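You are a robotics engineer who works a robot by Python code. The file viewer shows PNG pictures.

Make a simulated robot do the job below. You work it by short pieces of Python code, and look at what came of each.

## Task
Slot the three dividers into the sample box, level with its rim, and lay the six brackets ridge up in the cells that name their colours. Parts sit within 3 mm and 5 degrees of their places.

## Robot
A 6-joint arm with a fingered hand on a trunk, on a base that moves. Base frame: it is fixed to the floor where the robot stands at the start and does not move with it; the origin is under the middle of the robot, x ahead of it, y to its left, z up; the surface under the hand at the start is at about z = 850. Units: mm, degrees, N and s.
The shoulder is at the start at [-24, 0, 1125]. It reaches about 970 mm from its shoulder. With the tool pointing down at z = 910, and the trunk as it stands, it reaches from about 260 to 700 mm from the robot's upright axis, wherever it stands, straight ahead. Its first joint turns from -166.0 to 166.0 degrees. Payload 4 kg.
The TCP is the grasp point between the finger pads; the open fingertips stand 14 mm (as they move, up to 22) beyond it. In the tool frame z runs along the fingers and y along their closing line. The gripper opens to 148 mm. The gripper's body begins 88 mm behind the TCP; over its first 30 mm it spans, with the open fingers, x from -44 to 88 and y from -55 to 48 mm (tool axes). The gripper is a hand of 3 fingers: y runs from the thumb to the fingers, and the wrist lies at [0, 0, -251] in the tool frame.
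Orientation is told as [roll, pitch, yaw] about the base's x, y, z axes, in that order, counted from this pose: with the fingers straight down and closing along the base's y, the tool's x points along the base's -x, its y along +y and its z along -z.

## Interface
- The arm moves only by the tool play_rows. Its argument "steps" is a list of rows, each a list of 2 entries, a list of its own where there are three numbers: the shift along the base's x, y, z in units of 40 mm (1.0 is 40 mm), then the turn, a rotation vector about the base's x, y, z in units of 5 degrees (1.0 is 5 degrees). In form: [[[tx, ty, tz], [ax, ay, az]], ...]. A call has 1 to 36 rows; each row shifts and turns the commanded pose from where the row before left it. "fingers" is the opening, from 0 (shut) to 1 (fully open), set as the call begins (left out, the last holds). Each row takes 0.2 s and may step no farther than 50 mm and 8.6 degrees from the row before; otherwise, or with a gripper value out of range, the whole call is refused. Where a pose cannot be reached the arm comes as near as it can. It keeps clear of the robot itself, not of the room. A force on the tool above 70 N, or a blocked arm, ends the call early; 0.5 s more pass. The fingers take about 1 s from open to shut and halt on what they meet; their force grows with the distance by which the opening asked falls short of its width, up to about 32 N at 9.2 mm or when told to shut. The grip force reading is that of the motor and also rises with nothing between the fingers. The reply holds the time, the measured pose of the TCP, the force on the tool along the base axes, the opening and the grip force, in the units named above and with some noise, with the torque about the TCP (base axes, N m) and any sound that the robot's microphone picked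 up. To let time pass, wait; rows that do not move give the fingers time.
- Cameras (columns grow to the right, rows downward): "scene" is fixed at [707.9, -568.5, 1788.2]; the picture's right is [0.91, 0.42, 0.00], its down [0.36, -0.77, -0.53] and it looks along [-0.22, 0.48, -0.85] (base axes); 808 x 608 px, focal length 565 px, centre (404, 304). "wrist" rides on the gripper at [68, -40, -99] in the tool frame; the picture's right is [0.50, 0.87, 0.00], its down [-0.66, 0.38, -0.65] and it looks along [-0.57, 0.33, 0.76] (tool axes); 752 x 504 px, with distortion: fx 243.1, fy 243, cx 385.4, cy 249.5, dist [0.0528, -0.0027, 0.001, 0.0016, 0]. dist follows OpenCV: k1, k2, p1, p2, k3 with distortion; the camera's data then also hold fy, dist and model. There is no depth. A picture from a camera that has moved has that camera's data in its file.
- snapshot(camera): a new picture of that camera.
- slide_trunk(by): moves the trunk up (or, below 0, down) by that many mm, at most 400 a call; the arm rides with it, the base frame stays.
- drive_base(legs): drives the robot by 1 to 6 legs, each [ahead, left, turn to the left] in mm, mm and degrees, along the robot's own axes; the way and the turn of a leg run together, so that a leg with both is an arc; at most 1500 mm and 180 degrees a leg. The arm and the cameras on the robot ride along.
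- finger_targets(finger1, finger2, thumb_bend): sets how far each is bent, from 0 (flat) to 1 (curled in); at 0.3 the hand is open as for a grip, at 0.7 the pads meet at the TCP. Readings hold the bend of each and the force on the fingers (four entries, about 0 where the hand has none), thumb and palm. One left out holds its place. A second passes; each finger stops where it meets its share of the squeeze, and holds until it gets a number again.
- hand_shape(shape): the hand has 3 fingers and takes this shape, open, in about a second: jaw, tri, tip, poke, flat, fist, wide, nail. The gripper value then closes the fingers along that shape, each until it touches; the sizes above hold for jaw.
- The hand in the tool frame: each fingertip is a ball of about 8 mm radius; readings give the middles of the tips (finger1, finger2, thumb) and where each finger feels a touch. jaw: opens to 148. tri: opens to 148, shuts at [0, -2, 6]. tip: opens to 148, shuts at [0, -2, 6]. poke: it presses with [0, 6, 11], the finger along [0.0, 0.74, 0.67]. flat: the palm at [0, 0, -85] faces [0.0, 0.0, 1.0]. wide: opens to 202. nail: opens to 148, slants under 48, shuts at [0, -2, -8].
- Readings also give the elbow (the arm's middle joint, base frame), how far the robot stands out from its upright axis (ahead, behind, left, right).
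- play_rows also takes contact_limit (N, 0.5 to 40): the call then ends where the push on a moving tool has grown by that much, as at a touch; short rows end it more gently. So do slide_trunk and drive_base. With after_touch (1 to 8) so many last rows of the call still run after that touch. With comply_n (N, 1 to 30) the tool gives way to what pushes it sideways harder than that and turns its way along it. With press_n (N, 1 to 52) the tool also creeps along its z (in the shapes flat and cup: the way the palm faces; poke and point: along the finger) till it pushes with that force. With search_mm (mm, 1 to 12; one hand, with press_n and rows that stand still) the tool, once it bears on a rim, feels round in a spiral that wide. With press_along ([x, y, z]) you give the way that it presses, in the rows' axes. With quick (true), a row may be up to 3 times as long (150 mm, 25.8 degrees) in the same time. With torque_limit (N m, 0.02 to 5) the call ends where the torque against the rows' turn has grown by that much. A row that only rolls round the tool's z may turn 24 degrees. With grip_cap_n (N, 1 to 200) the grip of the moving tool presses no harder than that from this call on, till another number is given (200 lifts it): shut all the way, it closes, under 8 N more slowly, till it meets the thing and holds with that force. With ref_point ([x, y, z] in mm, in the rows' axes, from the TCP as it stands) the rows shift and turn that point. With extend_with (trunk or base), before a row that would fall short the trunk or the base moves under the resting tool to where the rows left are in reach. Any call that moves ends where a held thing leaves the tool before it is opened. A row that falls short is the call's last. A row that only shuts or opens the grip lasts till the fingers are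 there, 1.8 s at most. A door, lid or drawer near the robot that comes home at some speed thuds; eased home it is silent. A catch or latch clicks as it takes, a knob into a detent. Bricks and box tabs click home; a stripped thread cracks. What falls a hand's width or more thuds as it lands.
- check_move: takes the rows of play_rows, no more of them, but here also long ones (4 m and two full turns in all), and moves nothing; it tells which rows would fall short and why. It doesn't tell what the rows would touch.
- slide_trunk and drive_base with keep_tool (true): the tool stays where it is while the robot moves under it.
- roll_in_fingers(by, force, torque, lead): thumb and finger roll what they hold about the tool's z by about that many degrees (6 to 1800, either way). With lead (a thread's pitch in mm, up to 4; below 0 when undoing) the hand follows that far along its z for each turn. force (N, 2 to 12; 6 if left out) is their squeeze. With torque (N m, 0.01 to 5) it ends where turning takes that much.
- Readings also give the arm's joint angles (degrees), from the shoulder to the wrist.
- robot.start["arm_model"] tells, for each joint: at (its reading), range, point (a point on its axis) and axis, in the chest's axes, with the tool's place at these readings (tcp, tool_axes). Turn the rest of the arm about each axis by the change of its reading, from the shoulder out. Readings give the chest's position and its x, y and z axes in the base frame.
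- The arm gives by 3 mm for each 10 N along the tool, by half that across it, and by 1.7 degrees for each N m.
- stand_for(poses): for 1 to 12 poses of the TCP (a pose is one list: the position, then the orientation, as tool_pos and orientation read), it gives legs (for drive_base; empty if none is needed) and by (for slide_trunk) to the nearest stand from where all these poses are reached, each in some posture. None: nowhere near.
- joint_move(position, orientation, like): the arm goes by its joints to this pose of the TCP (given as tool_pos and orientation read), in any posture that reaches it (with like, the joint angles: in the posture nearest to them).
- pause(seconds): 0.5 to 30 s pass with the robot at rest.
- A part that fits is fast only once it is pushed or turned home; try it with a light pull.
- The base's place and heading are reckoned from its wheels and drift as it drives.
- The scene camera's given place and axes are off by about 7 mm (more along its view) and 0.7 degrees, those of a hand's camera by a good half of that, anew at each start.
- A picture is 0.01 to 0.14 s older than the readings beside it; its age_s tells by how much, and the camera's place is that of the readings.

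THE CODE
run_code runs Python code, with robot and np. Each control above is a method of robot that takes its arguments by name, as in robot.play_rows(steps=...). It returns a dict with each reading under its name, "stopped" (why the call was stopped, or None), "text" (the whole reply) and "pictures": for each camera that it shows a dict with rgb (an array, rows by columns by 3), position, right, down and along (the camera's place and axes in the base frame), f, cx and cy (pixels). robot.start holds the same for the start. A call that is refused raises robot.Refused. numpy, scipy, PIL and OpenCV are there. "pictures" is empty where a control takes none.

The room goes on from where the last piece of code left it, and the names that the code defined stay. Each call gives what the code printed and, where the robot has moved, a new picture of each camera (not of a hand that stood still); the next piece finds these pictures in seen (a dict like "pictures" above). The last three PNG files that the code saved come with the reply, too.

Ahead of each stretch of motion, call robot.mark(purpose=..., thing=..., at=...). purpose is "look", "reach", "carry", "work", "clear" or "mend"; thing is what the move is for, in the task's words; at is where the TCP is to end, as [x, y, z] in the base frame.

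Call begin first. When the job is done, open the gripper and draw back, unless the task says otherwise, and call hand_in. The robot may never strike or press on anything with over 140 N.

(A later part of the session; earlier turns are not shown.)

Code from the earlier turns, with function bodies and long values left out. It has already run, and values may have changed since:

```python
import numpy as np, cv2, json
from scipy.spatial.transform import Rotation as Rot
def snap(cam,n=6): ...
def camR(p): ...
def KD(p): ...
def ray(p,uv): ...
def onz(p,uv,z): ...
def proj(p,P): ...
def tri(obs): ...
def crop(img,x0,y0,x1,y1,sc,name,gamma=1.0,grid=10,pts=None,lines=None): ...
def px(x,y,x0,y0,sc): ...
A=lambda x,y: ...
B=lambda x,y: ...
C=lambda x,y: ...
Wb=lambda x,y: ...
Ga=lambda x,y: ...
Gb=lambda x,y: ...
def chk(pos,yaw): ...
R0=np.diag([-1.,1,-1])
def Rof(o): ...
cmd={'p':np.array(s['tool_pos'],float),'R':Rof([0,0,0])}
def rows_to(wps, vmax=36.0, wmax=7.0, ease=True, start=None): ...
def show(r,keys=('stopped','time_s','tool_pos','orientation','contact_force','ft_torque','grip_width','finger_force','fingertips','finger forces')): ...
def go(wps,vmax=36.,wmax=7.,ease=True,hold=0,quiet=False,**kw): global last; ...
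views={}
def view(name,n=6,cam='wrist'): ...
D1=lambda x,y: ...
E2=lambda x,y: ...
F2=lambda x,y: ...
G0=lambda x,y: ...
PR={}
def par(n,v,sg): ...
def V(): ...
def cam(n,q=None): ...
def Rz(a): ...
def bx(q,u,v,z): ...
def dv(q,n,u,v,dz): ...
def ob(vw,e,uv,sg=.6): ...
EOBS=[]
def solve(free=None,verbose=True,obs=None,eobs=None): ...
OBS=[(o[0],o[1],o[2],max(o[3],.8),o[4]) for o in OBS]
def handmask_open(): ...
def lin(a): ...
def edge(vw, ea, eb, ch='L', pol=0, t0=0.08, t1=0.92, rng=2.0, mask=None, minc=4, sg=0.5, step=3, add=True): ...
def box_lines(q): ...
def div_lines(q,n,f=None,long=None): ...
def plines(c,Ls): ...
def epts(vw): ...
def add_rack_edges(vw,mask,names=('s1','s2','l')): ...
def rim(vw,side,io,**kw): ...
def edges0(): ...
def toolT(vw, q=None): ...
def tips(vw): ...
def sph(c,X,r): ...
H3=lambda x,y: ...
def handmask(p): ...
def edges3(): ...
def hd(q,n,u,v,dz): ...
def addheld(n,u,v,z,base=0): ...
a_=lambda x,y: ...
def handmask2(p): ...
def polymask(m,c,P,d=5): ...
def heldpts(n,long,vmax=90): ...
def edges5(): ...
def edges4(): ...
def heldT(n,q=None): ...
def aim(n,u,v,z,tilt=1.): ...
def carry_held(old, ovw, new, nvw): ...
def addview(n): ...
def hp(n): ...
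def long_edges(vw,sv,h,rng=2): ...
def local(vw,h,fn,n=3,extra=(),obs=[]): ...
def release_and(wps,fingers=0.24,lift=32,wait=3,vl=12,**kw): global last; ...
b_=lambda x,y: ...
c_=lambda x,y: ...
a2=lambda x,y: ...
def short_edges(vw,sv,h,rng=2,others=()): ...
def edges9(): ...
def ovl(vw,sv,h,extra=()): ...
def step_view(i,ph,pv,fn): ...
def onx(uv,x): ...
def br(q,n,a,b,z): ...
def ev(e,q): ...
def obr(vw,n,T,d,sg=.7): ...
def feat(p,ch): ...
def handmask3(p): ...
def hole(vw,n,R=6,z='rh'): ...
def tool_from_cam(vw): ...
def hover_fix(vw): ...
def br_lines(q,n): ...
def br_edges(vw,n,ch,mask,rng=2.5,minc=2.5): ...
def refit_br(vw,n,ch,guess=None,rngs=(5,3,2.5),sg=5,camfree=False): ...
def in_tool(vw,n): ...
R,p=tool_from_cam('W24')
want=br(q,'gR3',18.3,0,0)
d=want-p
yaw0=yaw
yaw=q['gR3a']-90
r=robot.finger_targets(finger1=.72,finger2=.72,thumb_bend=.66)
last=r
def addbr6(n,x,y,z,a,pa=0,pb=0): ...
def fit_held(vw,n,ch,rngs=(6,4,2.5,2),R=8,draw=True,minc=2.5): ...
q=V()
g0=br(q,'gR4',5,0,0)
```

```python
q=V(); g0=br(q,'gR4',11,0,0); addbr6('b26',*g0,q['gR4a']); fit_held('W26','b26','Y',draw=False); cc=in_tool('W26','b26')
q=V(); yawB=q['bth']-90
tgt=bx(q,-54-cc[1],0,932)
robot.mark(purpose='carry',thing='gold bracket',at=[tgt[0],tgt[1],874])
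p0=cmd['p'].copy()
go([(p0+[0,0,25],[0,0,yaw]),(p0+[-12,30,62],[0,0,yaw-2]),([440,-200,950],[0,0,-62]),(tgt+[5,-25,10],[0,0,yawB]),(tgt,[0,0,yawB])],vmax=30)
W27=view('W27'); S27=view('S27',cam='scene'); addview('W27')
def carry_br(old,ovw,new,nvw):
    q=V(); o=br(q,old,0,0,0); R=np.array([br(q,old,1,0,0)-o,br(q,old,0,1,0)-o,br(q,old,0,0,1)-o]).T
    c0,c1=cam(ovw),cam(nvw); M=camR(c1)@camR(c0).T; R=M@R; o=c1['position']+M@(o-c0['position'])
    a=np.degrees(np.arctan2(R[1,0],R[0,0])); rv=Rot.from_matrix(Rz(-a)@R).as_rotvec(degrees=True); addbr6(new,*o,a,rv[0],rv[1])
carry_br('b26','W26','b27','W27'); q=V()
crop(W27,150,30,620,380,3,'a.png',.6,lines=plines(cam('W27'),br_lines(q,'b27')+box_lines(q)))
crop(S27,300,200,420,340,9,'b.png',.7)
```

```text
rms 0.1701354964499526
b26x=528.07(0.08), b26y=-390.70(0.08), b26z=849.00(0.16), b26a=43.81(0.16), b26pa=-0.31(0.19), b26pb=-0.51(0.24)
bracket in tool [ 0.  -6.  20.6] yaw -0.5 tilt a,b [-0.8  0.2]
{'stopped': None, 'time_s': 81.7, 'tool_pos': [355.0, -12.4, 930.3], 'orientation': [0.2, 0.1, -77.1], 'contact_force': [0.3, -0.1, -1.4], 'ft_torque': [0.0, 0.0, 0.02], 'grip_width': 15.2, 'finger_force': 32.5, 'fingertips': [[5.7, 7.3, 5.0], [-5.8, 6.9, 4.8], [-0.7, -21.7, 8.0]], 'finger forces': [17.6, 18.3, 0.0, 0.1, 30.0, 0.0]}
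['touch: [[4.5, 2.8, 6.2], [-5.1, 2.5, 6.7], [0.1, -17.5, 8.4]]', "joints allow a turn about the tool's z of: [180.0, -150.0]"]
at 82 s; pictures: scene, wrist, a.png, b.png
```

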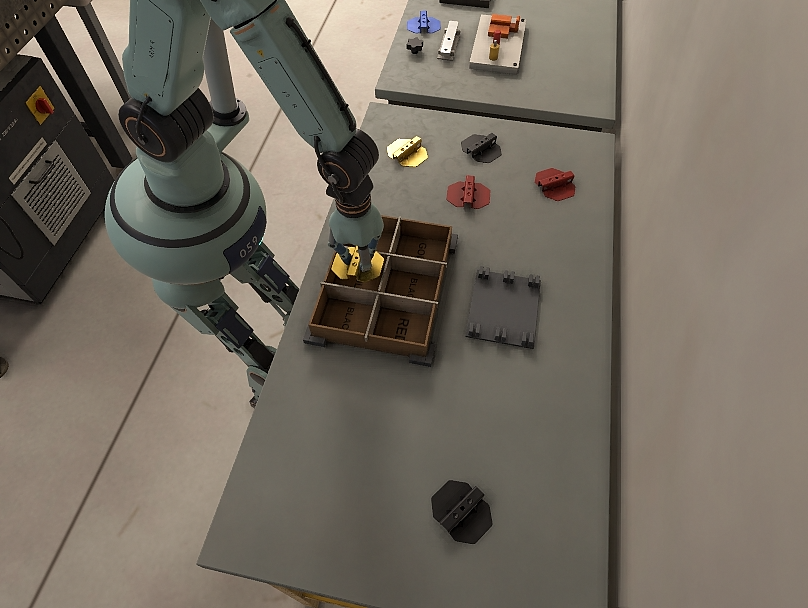

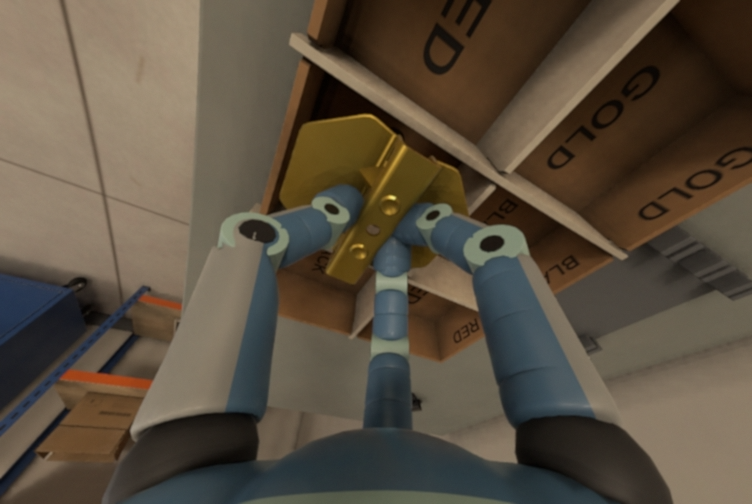

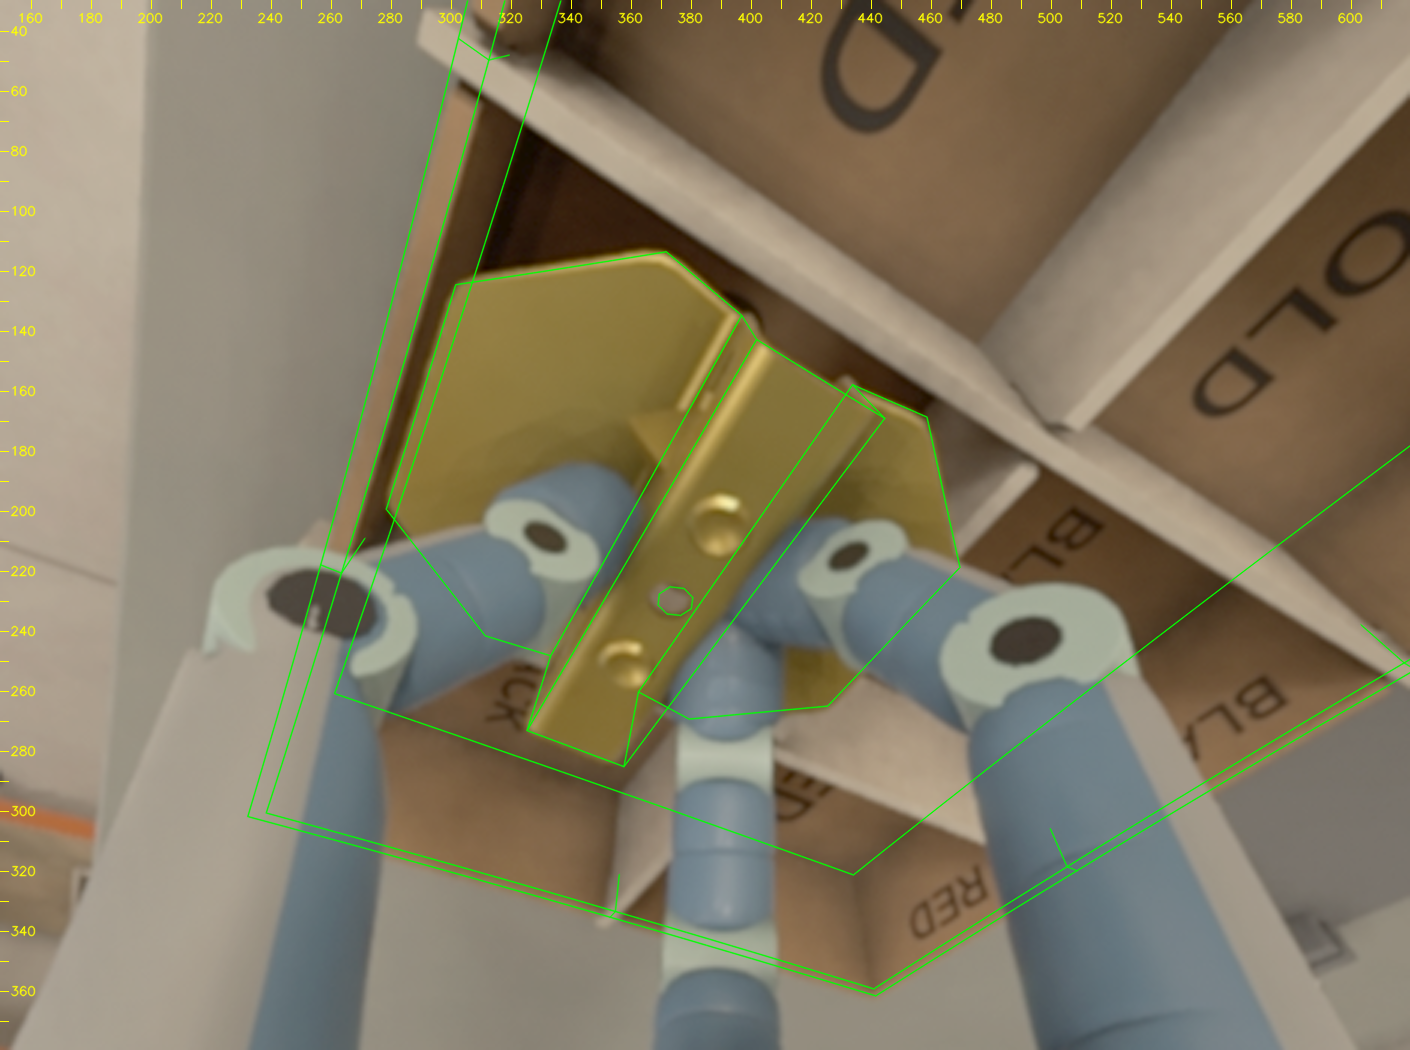

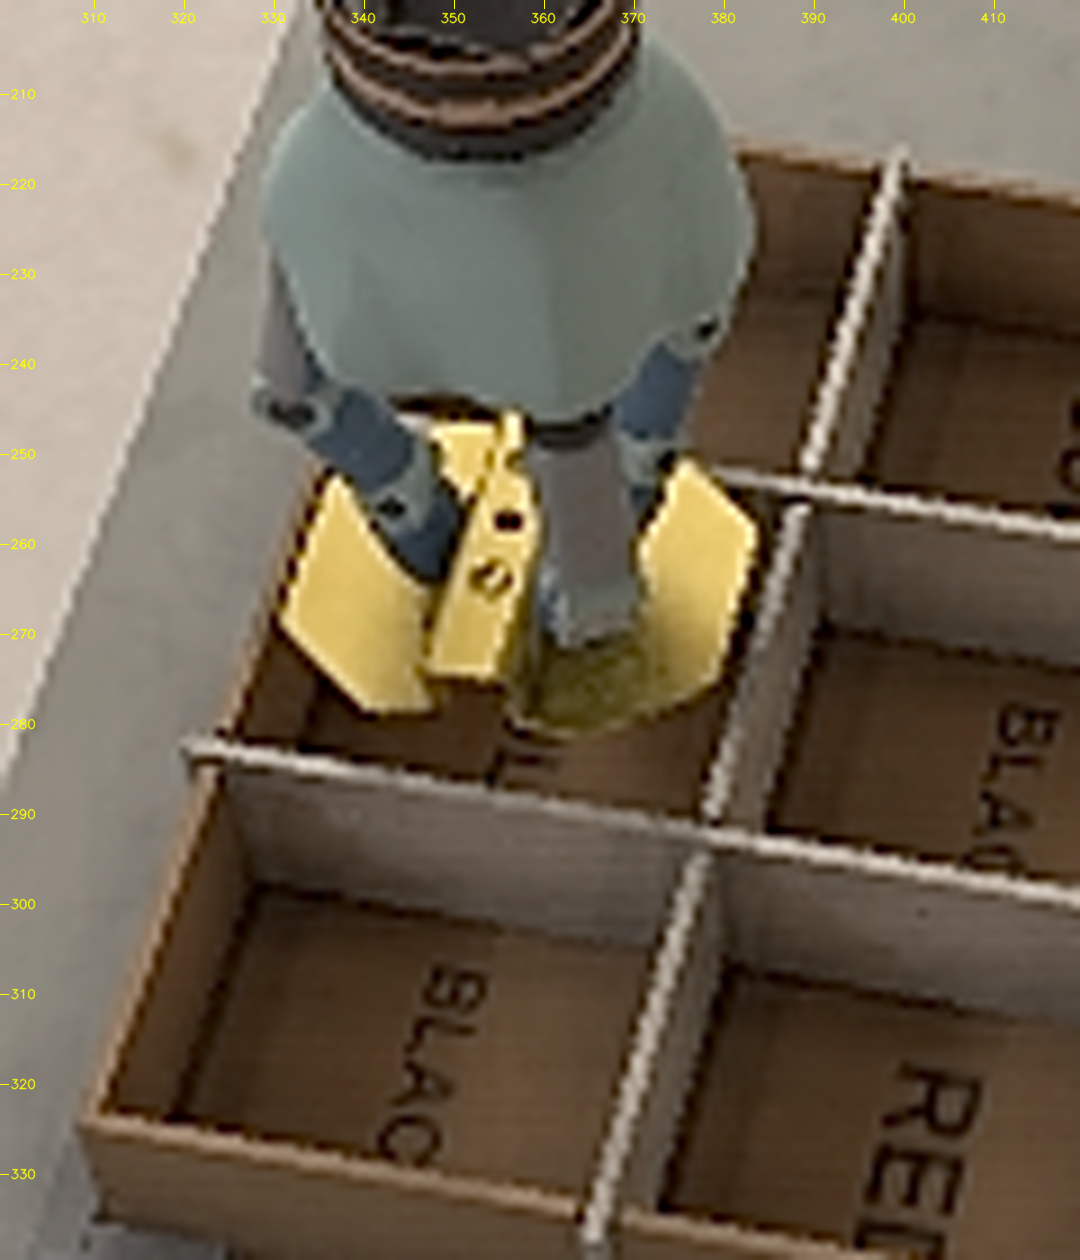

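```python
q=V()
for n,v in(('hA',q['nv']),('hB',-q['nv'])):
    addheld(n,-.3,v,0,base=90)
    for k,sg in dict(u=.7,v=.7,z=1.,ru=2,rv=.4,rz=.4).items(): PR[n+k][2]=sg
def grid_lines(q): return box_lines(q)[:2]+[[hd(q,n,s_*q['t']/2,-Lh,0),hd(q,n,s_*q['t']/2,Lh,0)] for n,Lh in(('hL',q['Ll']),('hA',q['Ls']),('hB',q['Ls'])) for s_ in(1,-1)]
def grid_edges(vw,m,rng=3):
    q=V(); c=cam(vw); w=Rz(-q['bth'])@(c['position']-[q['bx'],q['by'],0])
    kw=dict(mask=m,t0=.02,t1=.98,rng=rng)
    for side,out in(('far',w[0]>q['Wo']),('near',w[0]<-q['Wo']),('L',w[1]>q['Lo']),('R',w[1]<-q['Lo'])):
        if not out: rim(vw,side,'o',ch='C',**kw)
        rim(vw,side,'i',minc=6,**kw)
    for n,Lh,d in(('hL','Ll',w[0]),('hA','Ls',w[1]-q['nv']),('hB','Ls',w[1]+q['nv'])):
        sgn='-' if d>0 else ''
        edge(vw,f"hd('{n}',{sgn}t/2,-{Lh},0)",f"hd('{n}',{sgn}t/2,{Lh},0)",minc=8,**kw)
def br_mask(vw,n,m):
    q=V(); return polymask(m,cam(vw),np.vstack(br_lines(q,n)),d=5)
def fit_cam(vw,m,rngs=(4,2.5,2),free=()):
    for i,rg in enumerate(rngs):
        EOBS.clear(); grid_edges(vw,m,rg); solve(free=[vw+a+k for a in'tr' for k in'xyz']+list(free),obs=[],verbose=False)
    q=V(); print('cam',len(epts(vw)),[round(float(q[vw+a+k]),2) for a in'tr' for k in'xyz'],{k:round(float(q[k]),2) for k in free})
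    return epts(vw)
def fit_held(vw,n,ch,rngs=(5,3,2),minc=2.5,free=('x','y','z','a','pa','pb'),ob_=[]):
    m=handmask3(views[vw])
    for i,rg in enumerate(rngs):
        EOBS.clear(); br_edges(vw,n,ch,m,rng=rg,minc=minc); solve(free=[n+k for k in free],obs=ob_,verbose=i==len(rngs)-1)
    return epts(vw)
def in_box(n):
    q=V(); w=Rz(-q['bth'])@(br(q,n,0,0,0)-[q['bx'],q['by'],q['zf']]); print('in box u,v,above floor',w,'yaw',round((q[n+'a']-q['bth']+90)%180-90,2),'tilt',round(q.get(n+'pa',0),1),round(q.get(n+'pb',0),1)); return w
def measure(i,old,ovw,ch,free=(),minc=2.5,snap_=True):
    vw=f'W{i}'; n=f'b{i}'
    if snap_: view(vw); view(f'S{i}',cam='scene'); addview(vw)
    for k in 'xyz': PR[vw+'t'+k][2]=1.
    carry_br(old,ovw,n,vw); m=br_mask(vw,n,handmask3(views[vw])); e1=fit_cam(vw,m,free=free)
    carry_br(old,ovw,n,vw); e2=fit_held(vw,n,ch,minc=minc); in_tool(vw,n); w=in_box(n); q=V()
    crop(views[vw],150,10,640,380,3,'a.png',.6,lines=plines(cam(vw),br_lines(q,n)+grid_lines(q)),pts=np.vstack([e1,e2]))
    return w
measure(27,'b26','W26','Y',free=('hAv','hBv','hLu'),snap_=False)
```

```text
cam 539 [-0.74, 1.06, -0.86, -0.04, 0.06, 0.07] {'hAv': 46.71, 'hBv': -47.12, 'hLu': -0.49}
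rms 0.3340564244595262
b27x=348.00(0.08), b27y=-13.36(0.09), b27z=910.66(0.17), b27a=13.14(0.16), b27pa=0.11(0.19), b27pb=-2.44(0.28)
bracket in tool [ 0.4 -6.6 19.7] yaw -0.3 tilt a,b [-2.3 -0.1]
in box u,v,above floor [-53.2   2.9  57.1] yaw 0.21 tilt 0.1 -2.4
at 82 s; pictures: a.png
```

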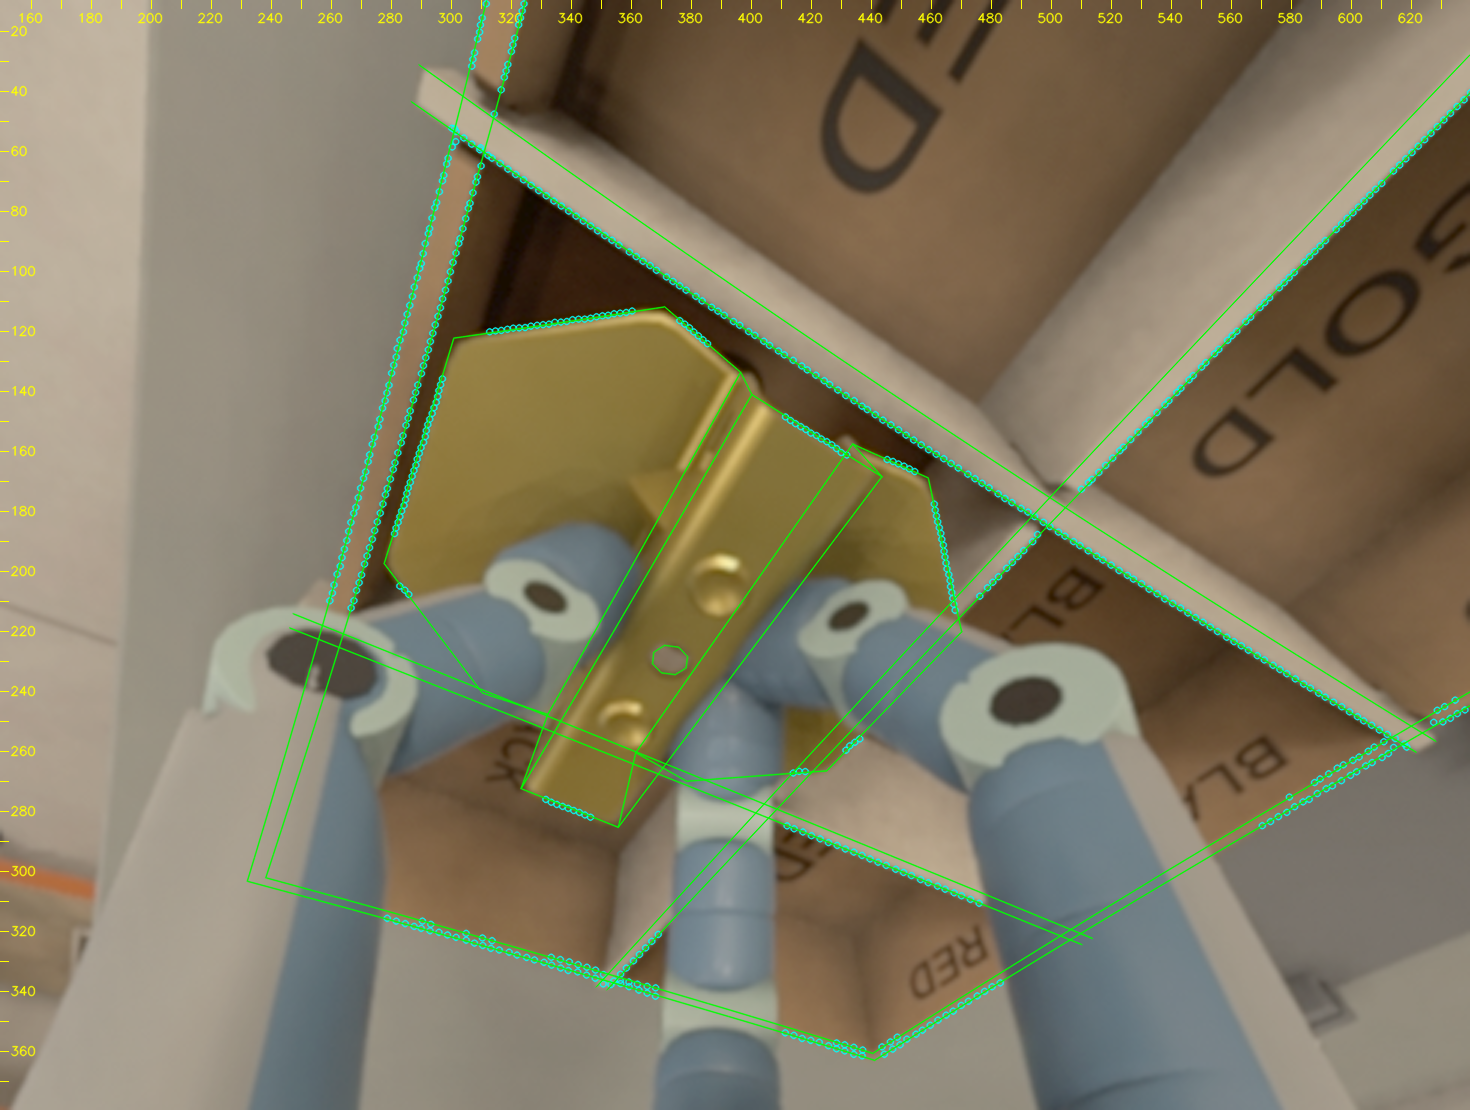

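```python
r=robot.finger_targets(thumb_bend=.605); last=r; show(r); print(r['bend'])
view('W28'); view('S28',cam='scene'); addview('W28')
crop(views['W28'],240,70,520,320,4,'b.png',.6,lines=plines(cam('W27'),br_lines(V(),'b27')))
```

```text
{'stopped': None, 'time_s': 82.9, 'tool_pos': [354.6, -13.3, 931.3], 'orientation': [0.2, 0.2, -77.1], 'contact_force': [-1.1, -0.9, -1.0], 'ft_torque': [-0.03, 0.01, -0.02], 'grip_width': 26.3, 'finger_force': 0.1, 'fingertips': [[6.6, 2.2, 5.4], [-6.8, 1.9, 4.0], [0.4, -39.0, 4.8]], 'finger forces': [0.1, 0.0, 0.0, 0.0, 0.0, 0.0]}
['mean force: [-0.05, 0.08, -0.82]']
[0.71, 0.71, 0.52]
at 83 s; pictures: scene, wrist, b.png
```

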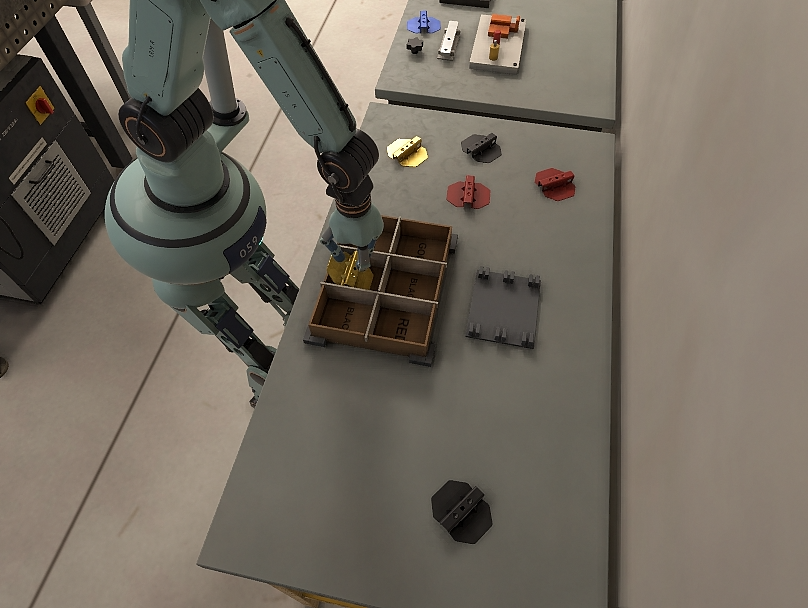

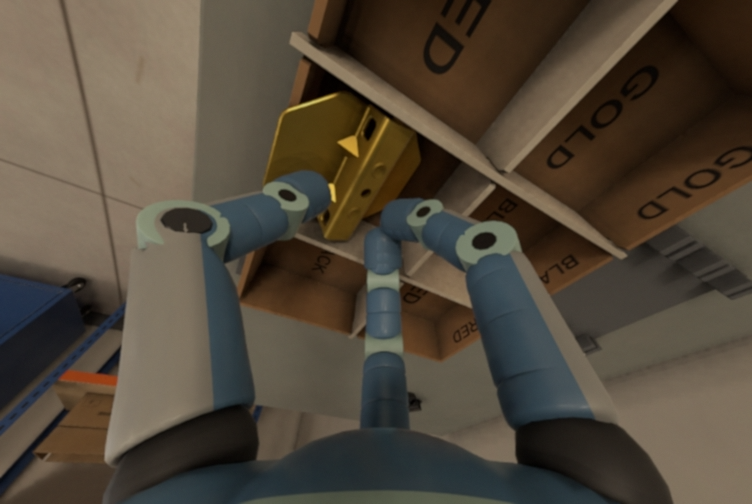

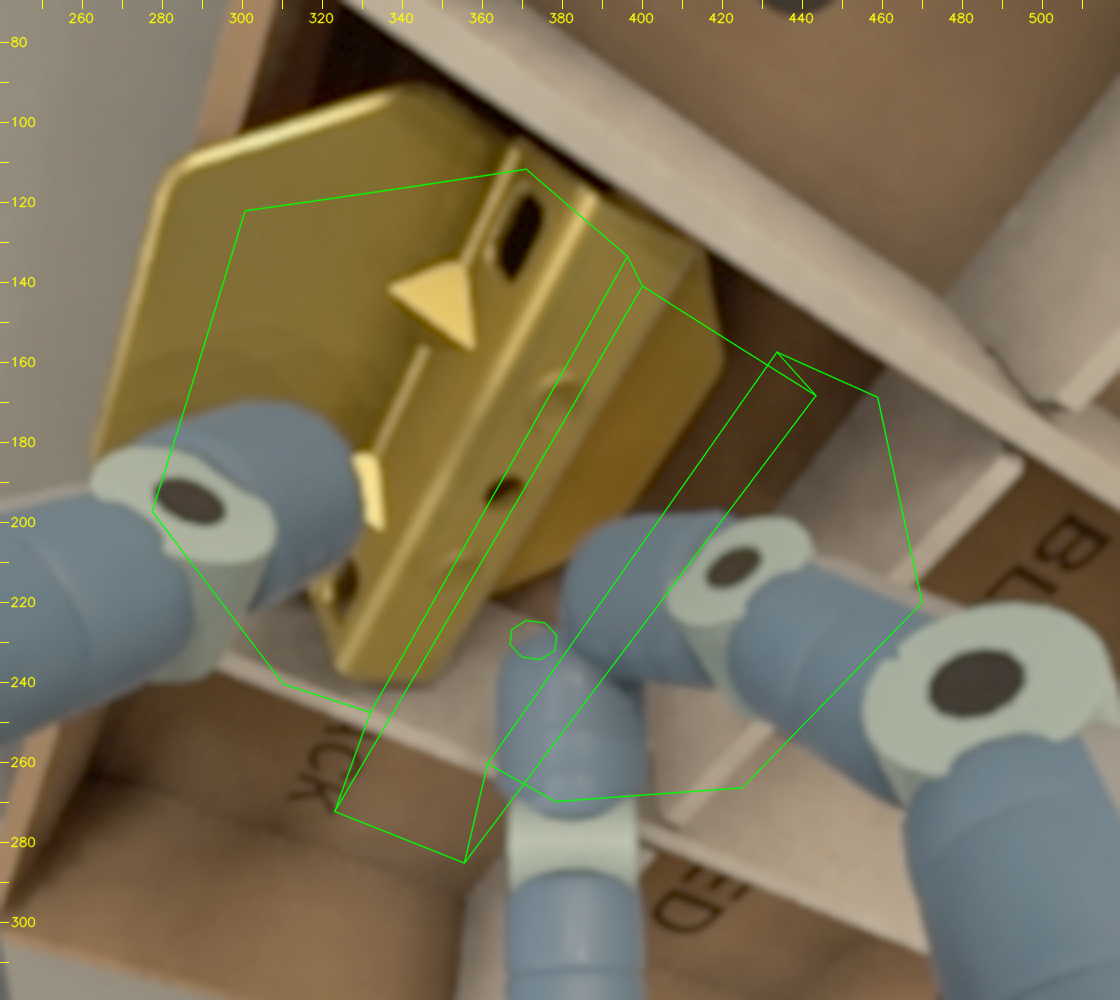

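```python
print(last['text'])
for k in 'xyz': PR['W28t'+k][2]=1.
q=V(); g0=bx(q,-64,3,q['zf']+24); addbr6('b28',*g0,q['bth'],0,30)
for k in('x','y','z','a','pa','pb'): PR['b28'+k][2]=15
fit_cam('W28',br_mask('W28','b28',handmask3(views['W28'])))
T=lambda x,y:px(x,y,240,70,4)
n0=len(OBS)
obr('W28','b28',T,{'-Fw,fb':(170,165),'-fa,Fl':(420,82),'0,0,rh':(503,491),'Fw,fb':(726,360)},1.)
ob('W28',"br('b28',-rw,-Fr,rh)",T(338,680),2); ob('W28',"br('b28',rw,-Fr,rh)",T(432,686),2); ob('W28',"br('b28',-rw,Fr,rh)",T(592,185),2)
O28=OBS[n0:]; EOBS.clear(); solve(free=['b28'+k for k in('x','y','z','a','pa','pb')],obs=O28)
e2=fit_held('W28','b28','Y',rngs=(3,2),ob_=O28); in_box('b28'); q=V()
for e in('-Fw,fb','-Fw,-fb','Fw,fb','Fw,-fb','0,Fr','0,-Fr'):
    z='rh' if 'Fr' in e else '0'
    print(e,Rz(-q['bth'])@(ev(f"br('b28',{e},{z})",q)-[q['bx'],q['by'],q['zf']]))
crop(views['W28'],230,50,520,320,4,'a.png',.6,lines=plines(cam('W28'),br_lines(q,'b28')+grid_lines(q)),pts=e2)
crop(views['S28'],305,225,400,310,13,'b.png',.7,lines=plines(cam('S28'),br_lines(q,'b28')))
```

```text
time_s: 82.9
tool_pos: [354.6, -13.3, 931.3]
orientation: [0.2, 0.2, -77.1]
contact_force: [-1.1, -0.9, -1.0]
mean force: [-0.05, 0.08, -0.82]
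ft_torque: [-0.03, 0.01, -0.02]
grip_width: 26.3
finger_force: 0.1
shape: fingers
bend: [0.71, 0.71, 0.52]
finger forces: [0.1, 0.0, 0.0, 0.0, 0.0, 0.0]
fingertips: [[6.6, 2.2, 5.4], [-6.8, 1.9, 4.0], [0.4, -39.0, 4.8]]
joint angles: [2.2, 13.7, 0.0, 128.3, 1.0, 30.3, -15.9]
elbow: [146.9, -6.6, 1460.8]
trunk travel left (down, up): [-275.0, 42.0]
robot x, y, heading: [-0.7, -2.7, -0.1]
stands out: [405.0, 278.0, 346.0, 260.0]
chest position: [-54.4, -0.1, 1129.4]
chest axes: [[0.9912, 0.0, -0.1322], [0.0, 1.0, 0.0], [0.1322, 0.0, 0.9912]]
cam 523 [0.26, 0.88, -1.06, -0.03, 0.02, 0.05] {}
rms 0.6591472023662561
b28x=331.86(0.50), b28y=-19.75(0.55), b28z=877.82(1.34), b28a=13.58(0.53), b28pa=-0.70(1.24), b28pb=31.50(1.05)
rms 0.650691996125938
b28x=331.41(0.08), b28y=-19.58(0.14), b28z=878.47(0.35), b28a=12.71(0.21), b28pa=0.04(0.22), b28pb=30.93(0.25)
in box u,v,above floor [-70.7   0.6  24.9] yaw -0.21 tilt 0.0 30.9
-Fw,fb [-112.3   21.8   49.9]
-Fw,-fb [-112.5  -20.4   49.8]
Fw,fb [-29.   21.5  -0.1]
Fw,-fb [-29.1 -20.7  -0.1]
0,Fr [-59.9  41.9  42.7]
0,-Fr [-60.2 -40.9  42.6]
at 83 s; pictures: a.png, b.png
```

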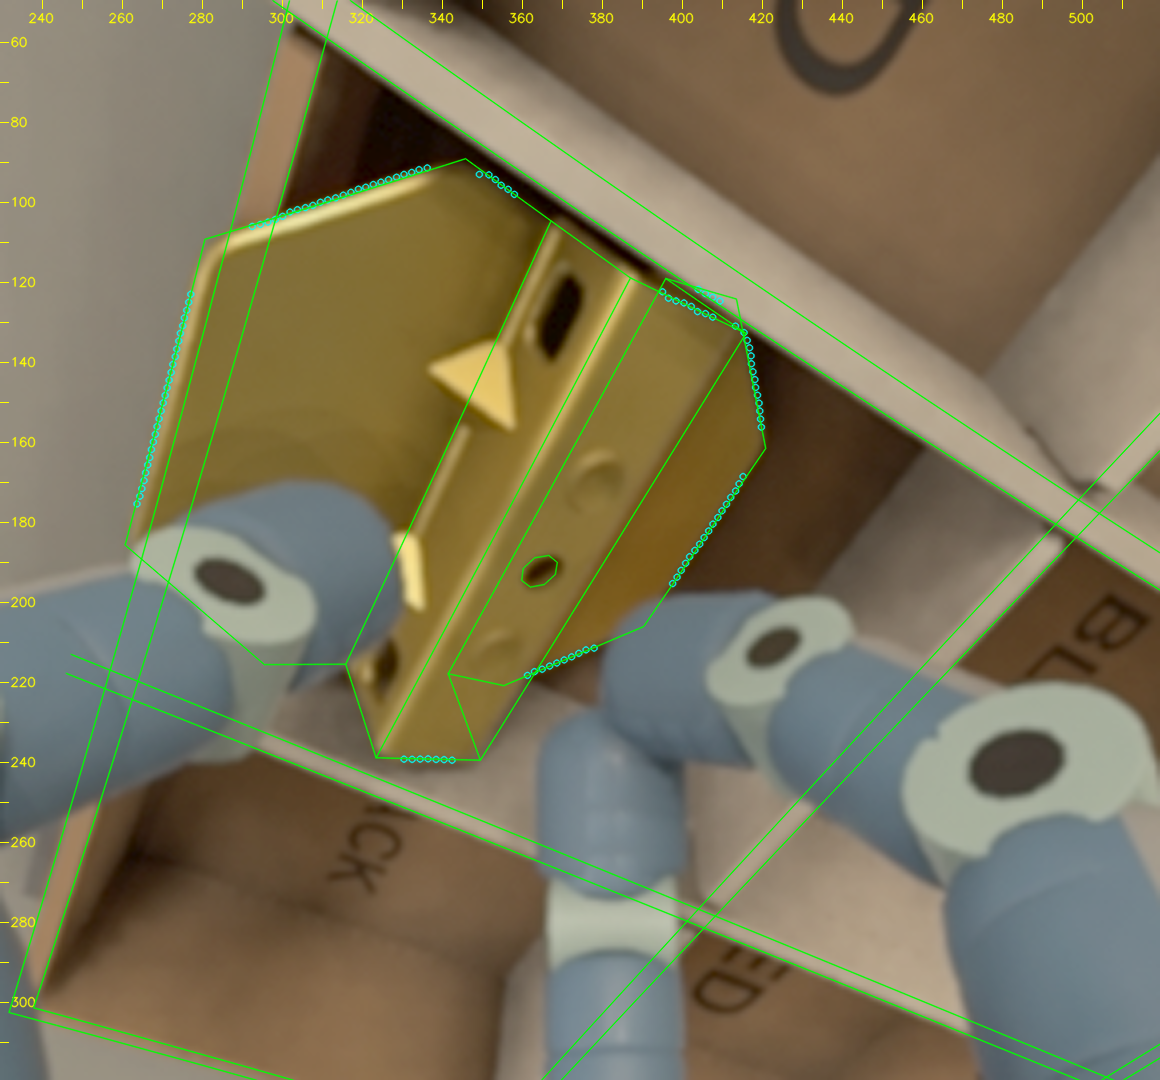

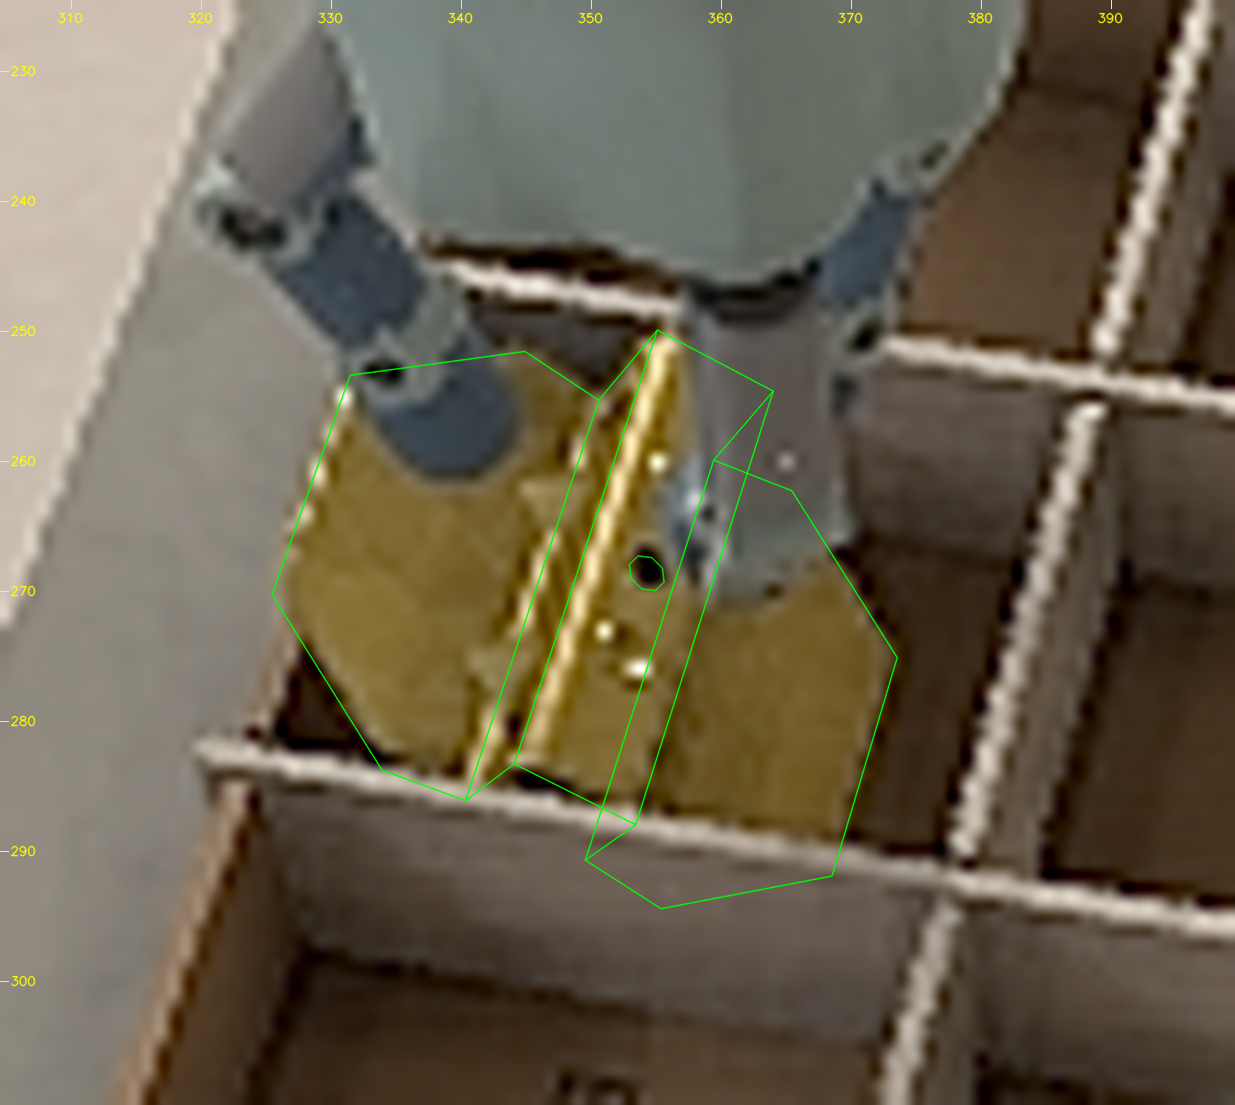

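```python
q=V(); hover_fix('W28')
vax=Rz(q['bth'])@[0,1,0]
Rt=Rot.from_rotvec(vax*26,degrees=True)*Rof([0,0,q['b28a']-90]); ot=Rt.as_euler('xyz',degrees=True); Rtool=Rt.as_matrix()@R0
tipm=br(q,'b28',20.0,0,15.5); pg=tipm-Rtool@[0,4,6]
nrm=br(q,'b28',0,0,1)-br(q,'b28',0,0,0); pre=pg+24*nrm
print(pg,pre,ot)
print(robot.check_move(steps=rows_to([(pre,ot),(pg,ot)]))['text'])
robot.mark(purpose='mend',thing='gold bracket',at=pg.tolist())
r=robot.finger_targets(finger1=.70,finger2=.70,thumb_bend=.51); last=r; show(r); print(r['bend'])
go([(pre,ot)],vmax=10,wmax=5,grip_cap_n=10)
view('W29'); addview('W29')
for k in 'xyz': PR['W29t'+k][2]=1.
q=V()
crop(views['W29'],150,10,640,380,3,'a.png',.6,lines=plines(cam('W29'),br_lines(q,'b28')+grid_lines(q)))
```

```text
offset [ 1.   2.1 -0.9]
[355.  -14.3 888.6] [367.  -11.6 909.2] [-26.   -0.1 -77.3]
every row is in reach
fingertips at the last pose, as now bent (base frame): [[352.0, -10.0, 885.0], [356.0, -22.0, 886.0], [318.0, -23.0, 903.0]]
{'stopped': None, 'time_s': 83.8, 'tool_pos': [354.5, -13.3, 931.2], 'orientation': [0.1, 0.2, -77.1], 'contact_force': [-0.2, 0.6, 0.3], 'ft_torque': [0.01, 0.02, 0.0], 'grip_width': 32.4, 'finger_force': 0.0, 'fingertips': [[7.0, 4.2, 6.2], [-6.2, 3.7, 5.1], [-0.8, -43.4, 5.3]], 'finger forces': [0.0, 0.0, 0.1, 0.0, 0.0, 0.0]}
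['mean force: [-0.03, 0.06, 0.01]']
[0.7, 0.7, 0.51]
{'stopped': None, 'time_s': 85.7, 'tool_pos': [365.8, -12.0, 912.2], 'orientation': [-25.9, 0.0, -77.4], 'contact_force': [0.2, 0.4, 0.2], 'ft_torque': [-0.02, 0.02, -0.02], 'grip_width': 32.4, 'finger_force': 0.1, 'fingertips': [[7.0, 4.2, 6.2], [-6.2, 3.7, 5.1], [-0.8, -43.4, 5.3]], 'finger forces': [0.0, 0.0, 0.1, 0.0, 0.1, 0.1]}
["joints allow a turn about the tool's z of: [180.0, -160.0]"]
at 86 s; pictures: scene, wrist, a.png
```

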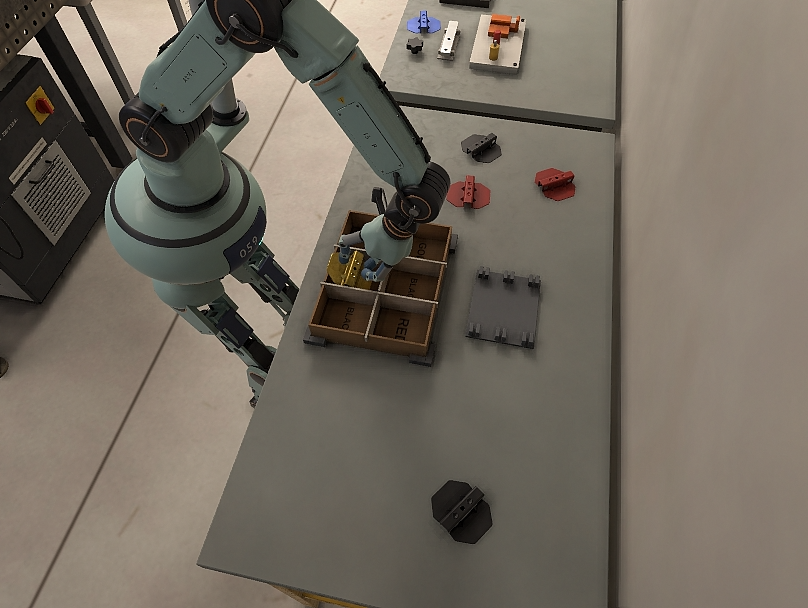

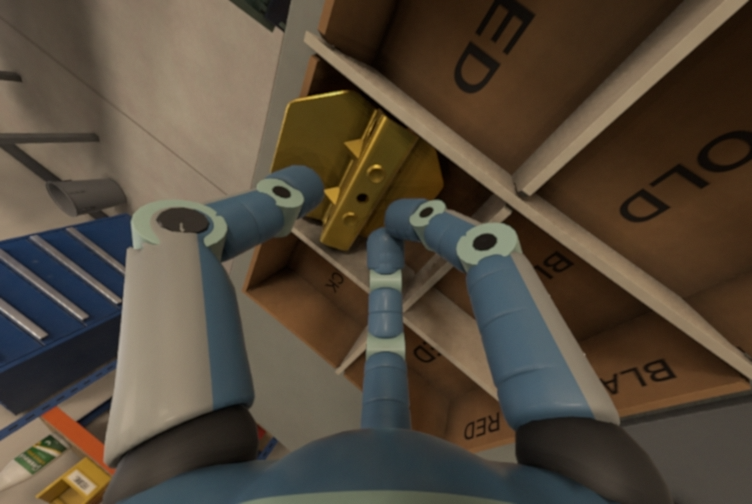

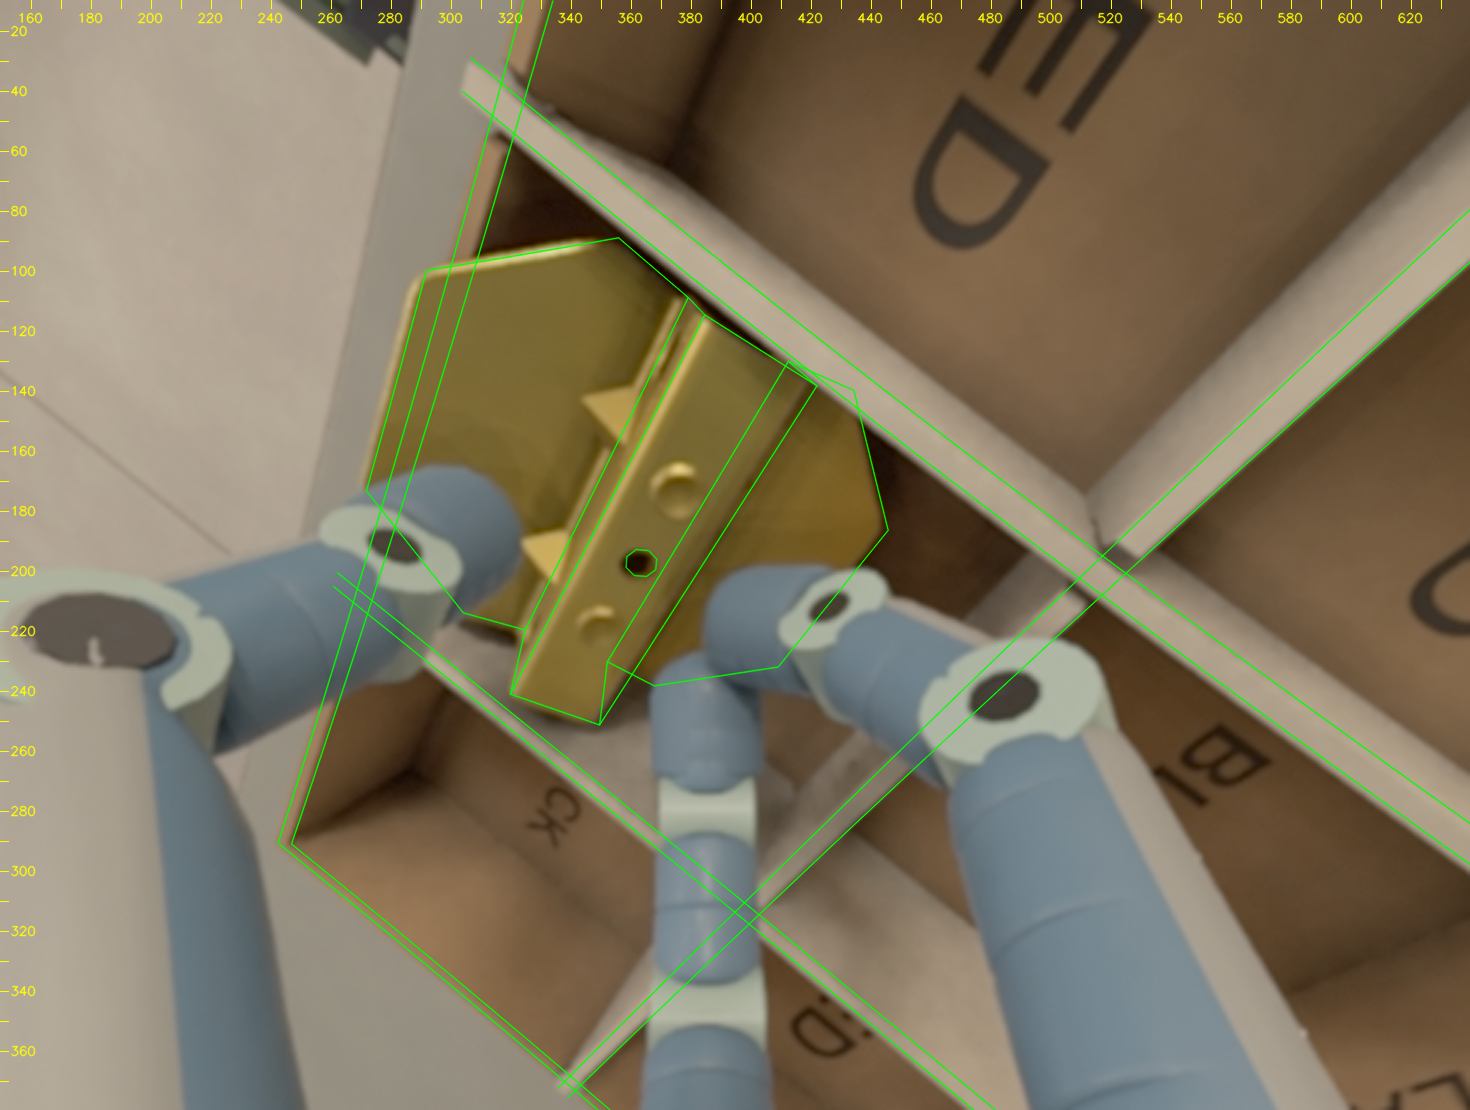

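```python
fit_cam('W29',br_mask('W29','b28',handmask3(views['W29'])))
hover_fix('W29'); in_tool('W29','b28')
go([(pg,ot)],vmax=5,contact_limit=2.5)
view('W30'); view('S30',cam='scene'); addview('W30')
for k in 'xyz': PR['W30t'+k][2]=1.
fit_cam('W30',br_mask('W30','b28',handmask3(views['W30']))); in_tool('W30','b28')
q=V()
crop(views['W30'],240,70,520,320,4,'a.png',.6,lines=plines(cam('W30'),br_lines(q,'b28')))
```

```text
cam 531 [-0.0, 0.53, -0.72, 0.01, -0.08, 0.07] {}
offset [-1.4 -0.4  2.4]
bracket in tool [ -0.1 -17.2  44.6] yaw -0.0 tilt a,b [ 5.1 -0. ]
{'stopped': "stopped in row 8: the force on the tool changed by as much as was asked; the commanded pose now lies on the row's line, as far along as the tool got", 'time_s': 87.9, 'tool_pos': [354.8, -14.9, 889.2], 'orientation': [-25.9, 0.0, -77.4], 'contact_force': [0.4, -0.1, 1.0], 'ft_torque': [0.01, 0.05, 0.04], 'grip_width': 32.3, 'finger_force': 0.3, 'fingertips': [[7.0, 4.2, 6.2], [-6.2, 3.7, 5.1], [-0.8, -43.4, 5.3]], 'finger forces': [0.1, 0.1, 0.0, 0.0, 0.6, 0.1]}
['touch: [-, -, [-1.0, -46.4, 14.9]]', "joints allow a turn about the tool's z of: [180.0, -160.0]", "stopped in row 8: the force on the tool changed by as much as was asked; the commanded pose now lies on the row's line, as far along as the tool got"]
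cam 460 [-1.24, -0.31, -1.01, 0.02, 0.01, 0.07] {}
bracket in tool [ -0.  -17.3  20.7] yaw 0.0 tilt a,b [ 4.9 -0. ]
at 88 s; pictures: scene, wrist, a.png
```

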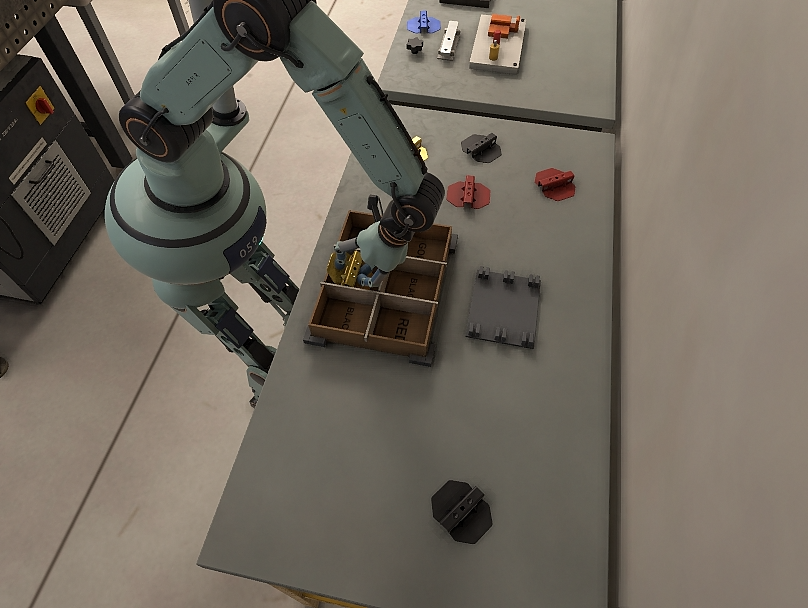

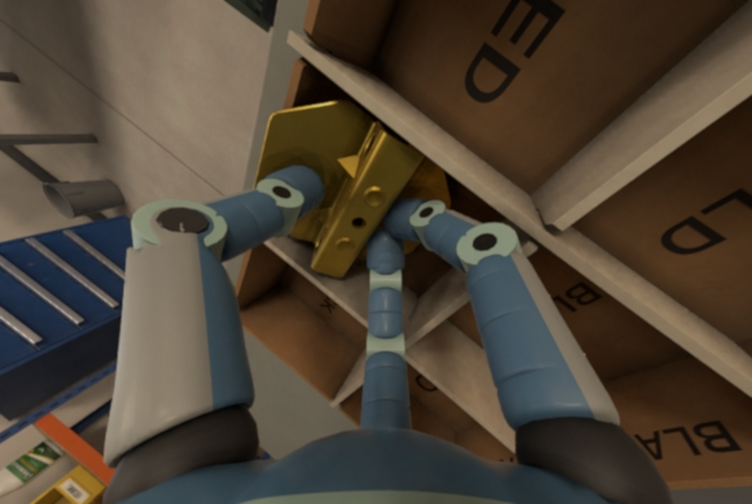

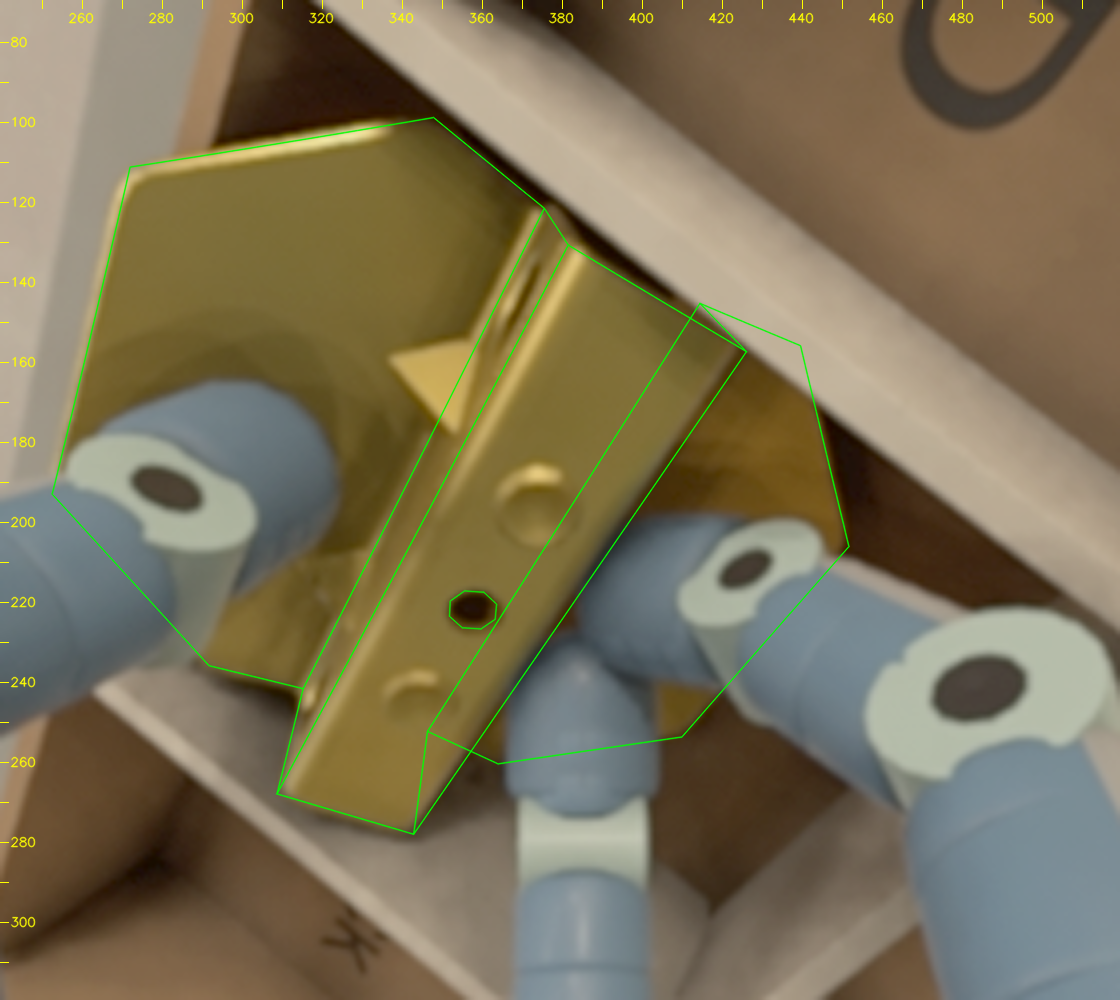

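```python
cmd['R']=Rof(ot)
go([(cmd['p']+1.0*nrm,ot)],vmax=5,quiet=True)
r=robot.finger_targets(finger1=.71,finger2=.71,thumb_bend=.61); last=r; show(r); print(r['bend'])
view('W31'); view('S31',cam='scene'); addview('W31')
q=V()
crop(views['W31'],240,70,520,320,4,'a.png',.6,lines=plines(cam('W31'),br_lines(q,'b28')))
```

```text
{'stopped': None, 'time_s': 89.8, 'tool_pos': [355.6, -14.6, 891.8], 'orientation': [-25.9, 0.0, -77.4], 'contact_force': [-0.7, 0.3, 1.6], 'ft_torque': [-0.01, -0.01, -0.04], 'grip_width': 18.1, 'finger_force': 6.0, 'fingertips': [[7.1, 4.7, 6.3], [-7.1, 4.1, 6.2], [0.0, -26.7, 7.2]], 'finger forces': [3.1, 3.2, 0.0, 0.0, 4.9, 0.1]}
['mean force: [-0.29, -0.26, 0.19]', 'touch: [[4.1, 0.7, 5.9], [-4.0, 1.1, 6.3], [-0.1, -21.7, 6.6]]']
[0.7, 0.7, 0.6]
at 90 s; pictures: scene, wrist, a.png
```

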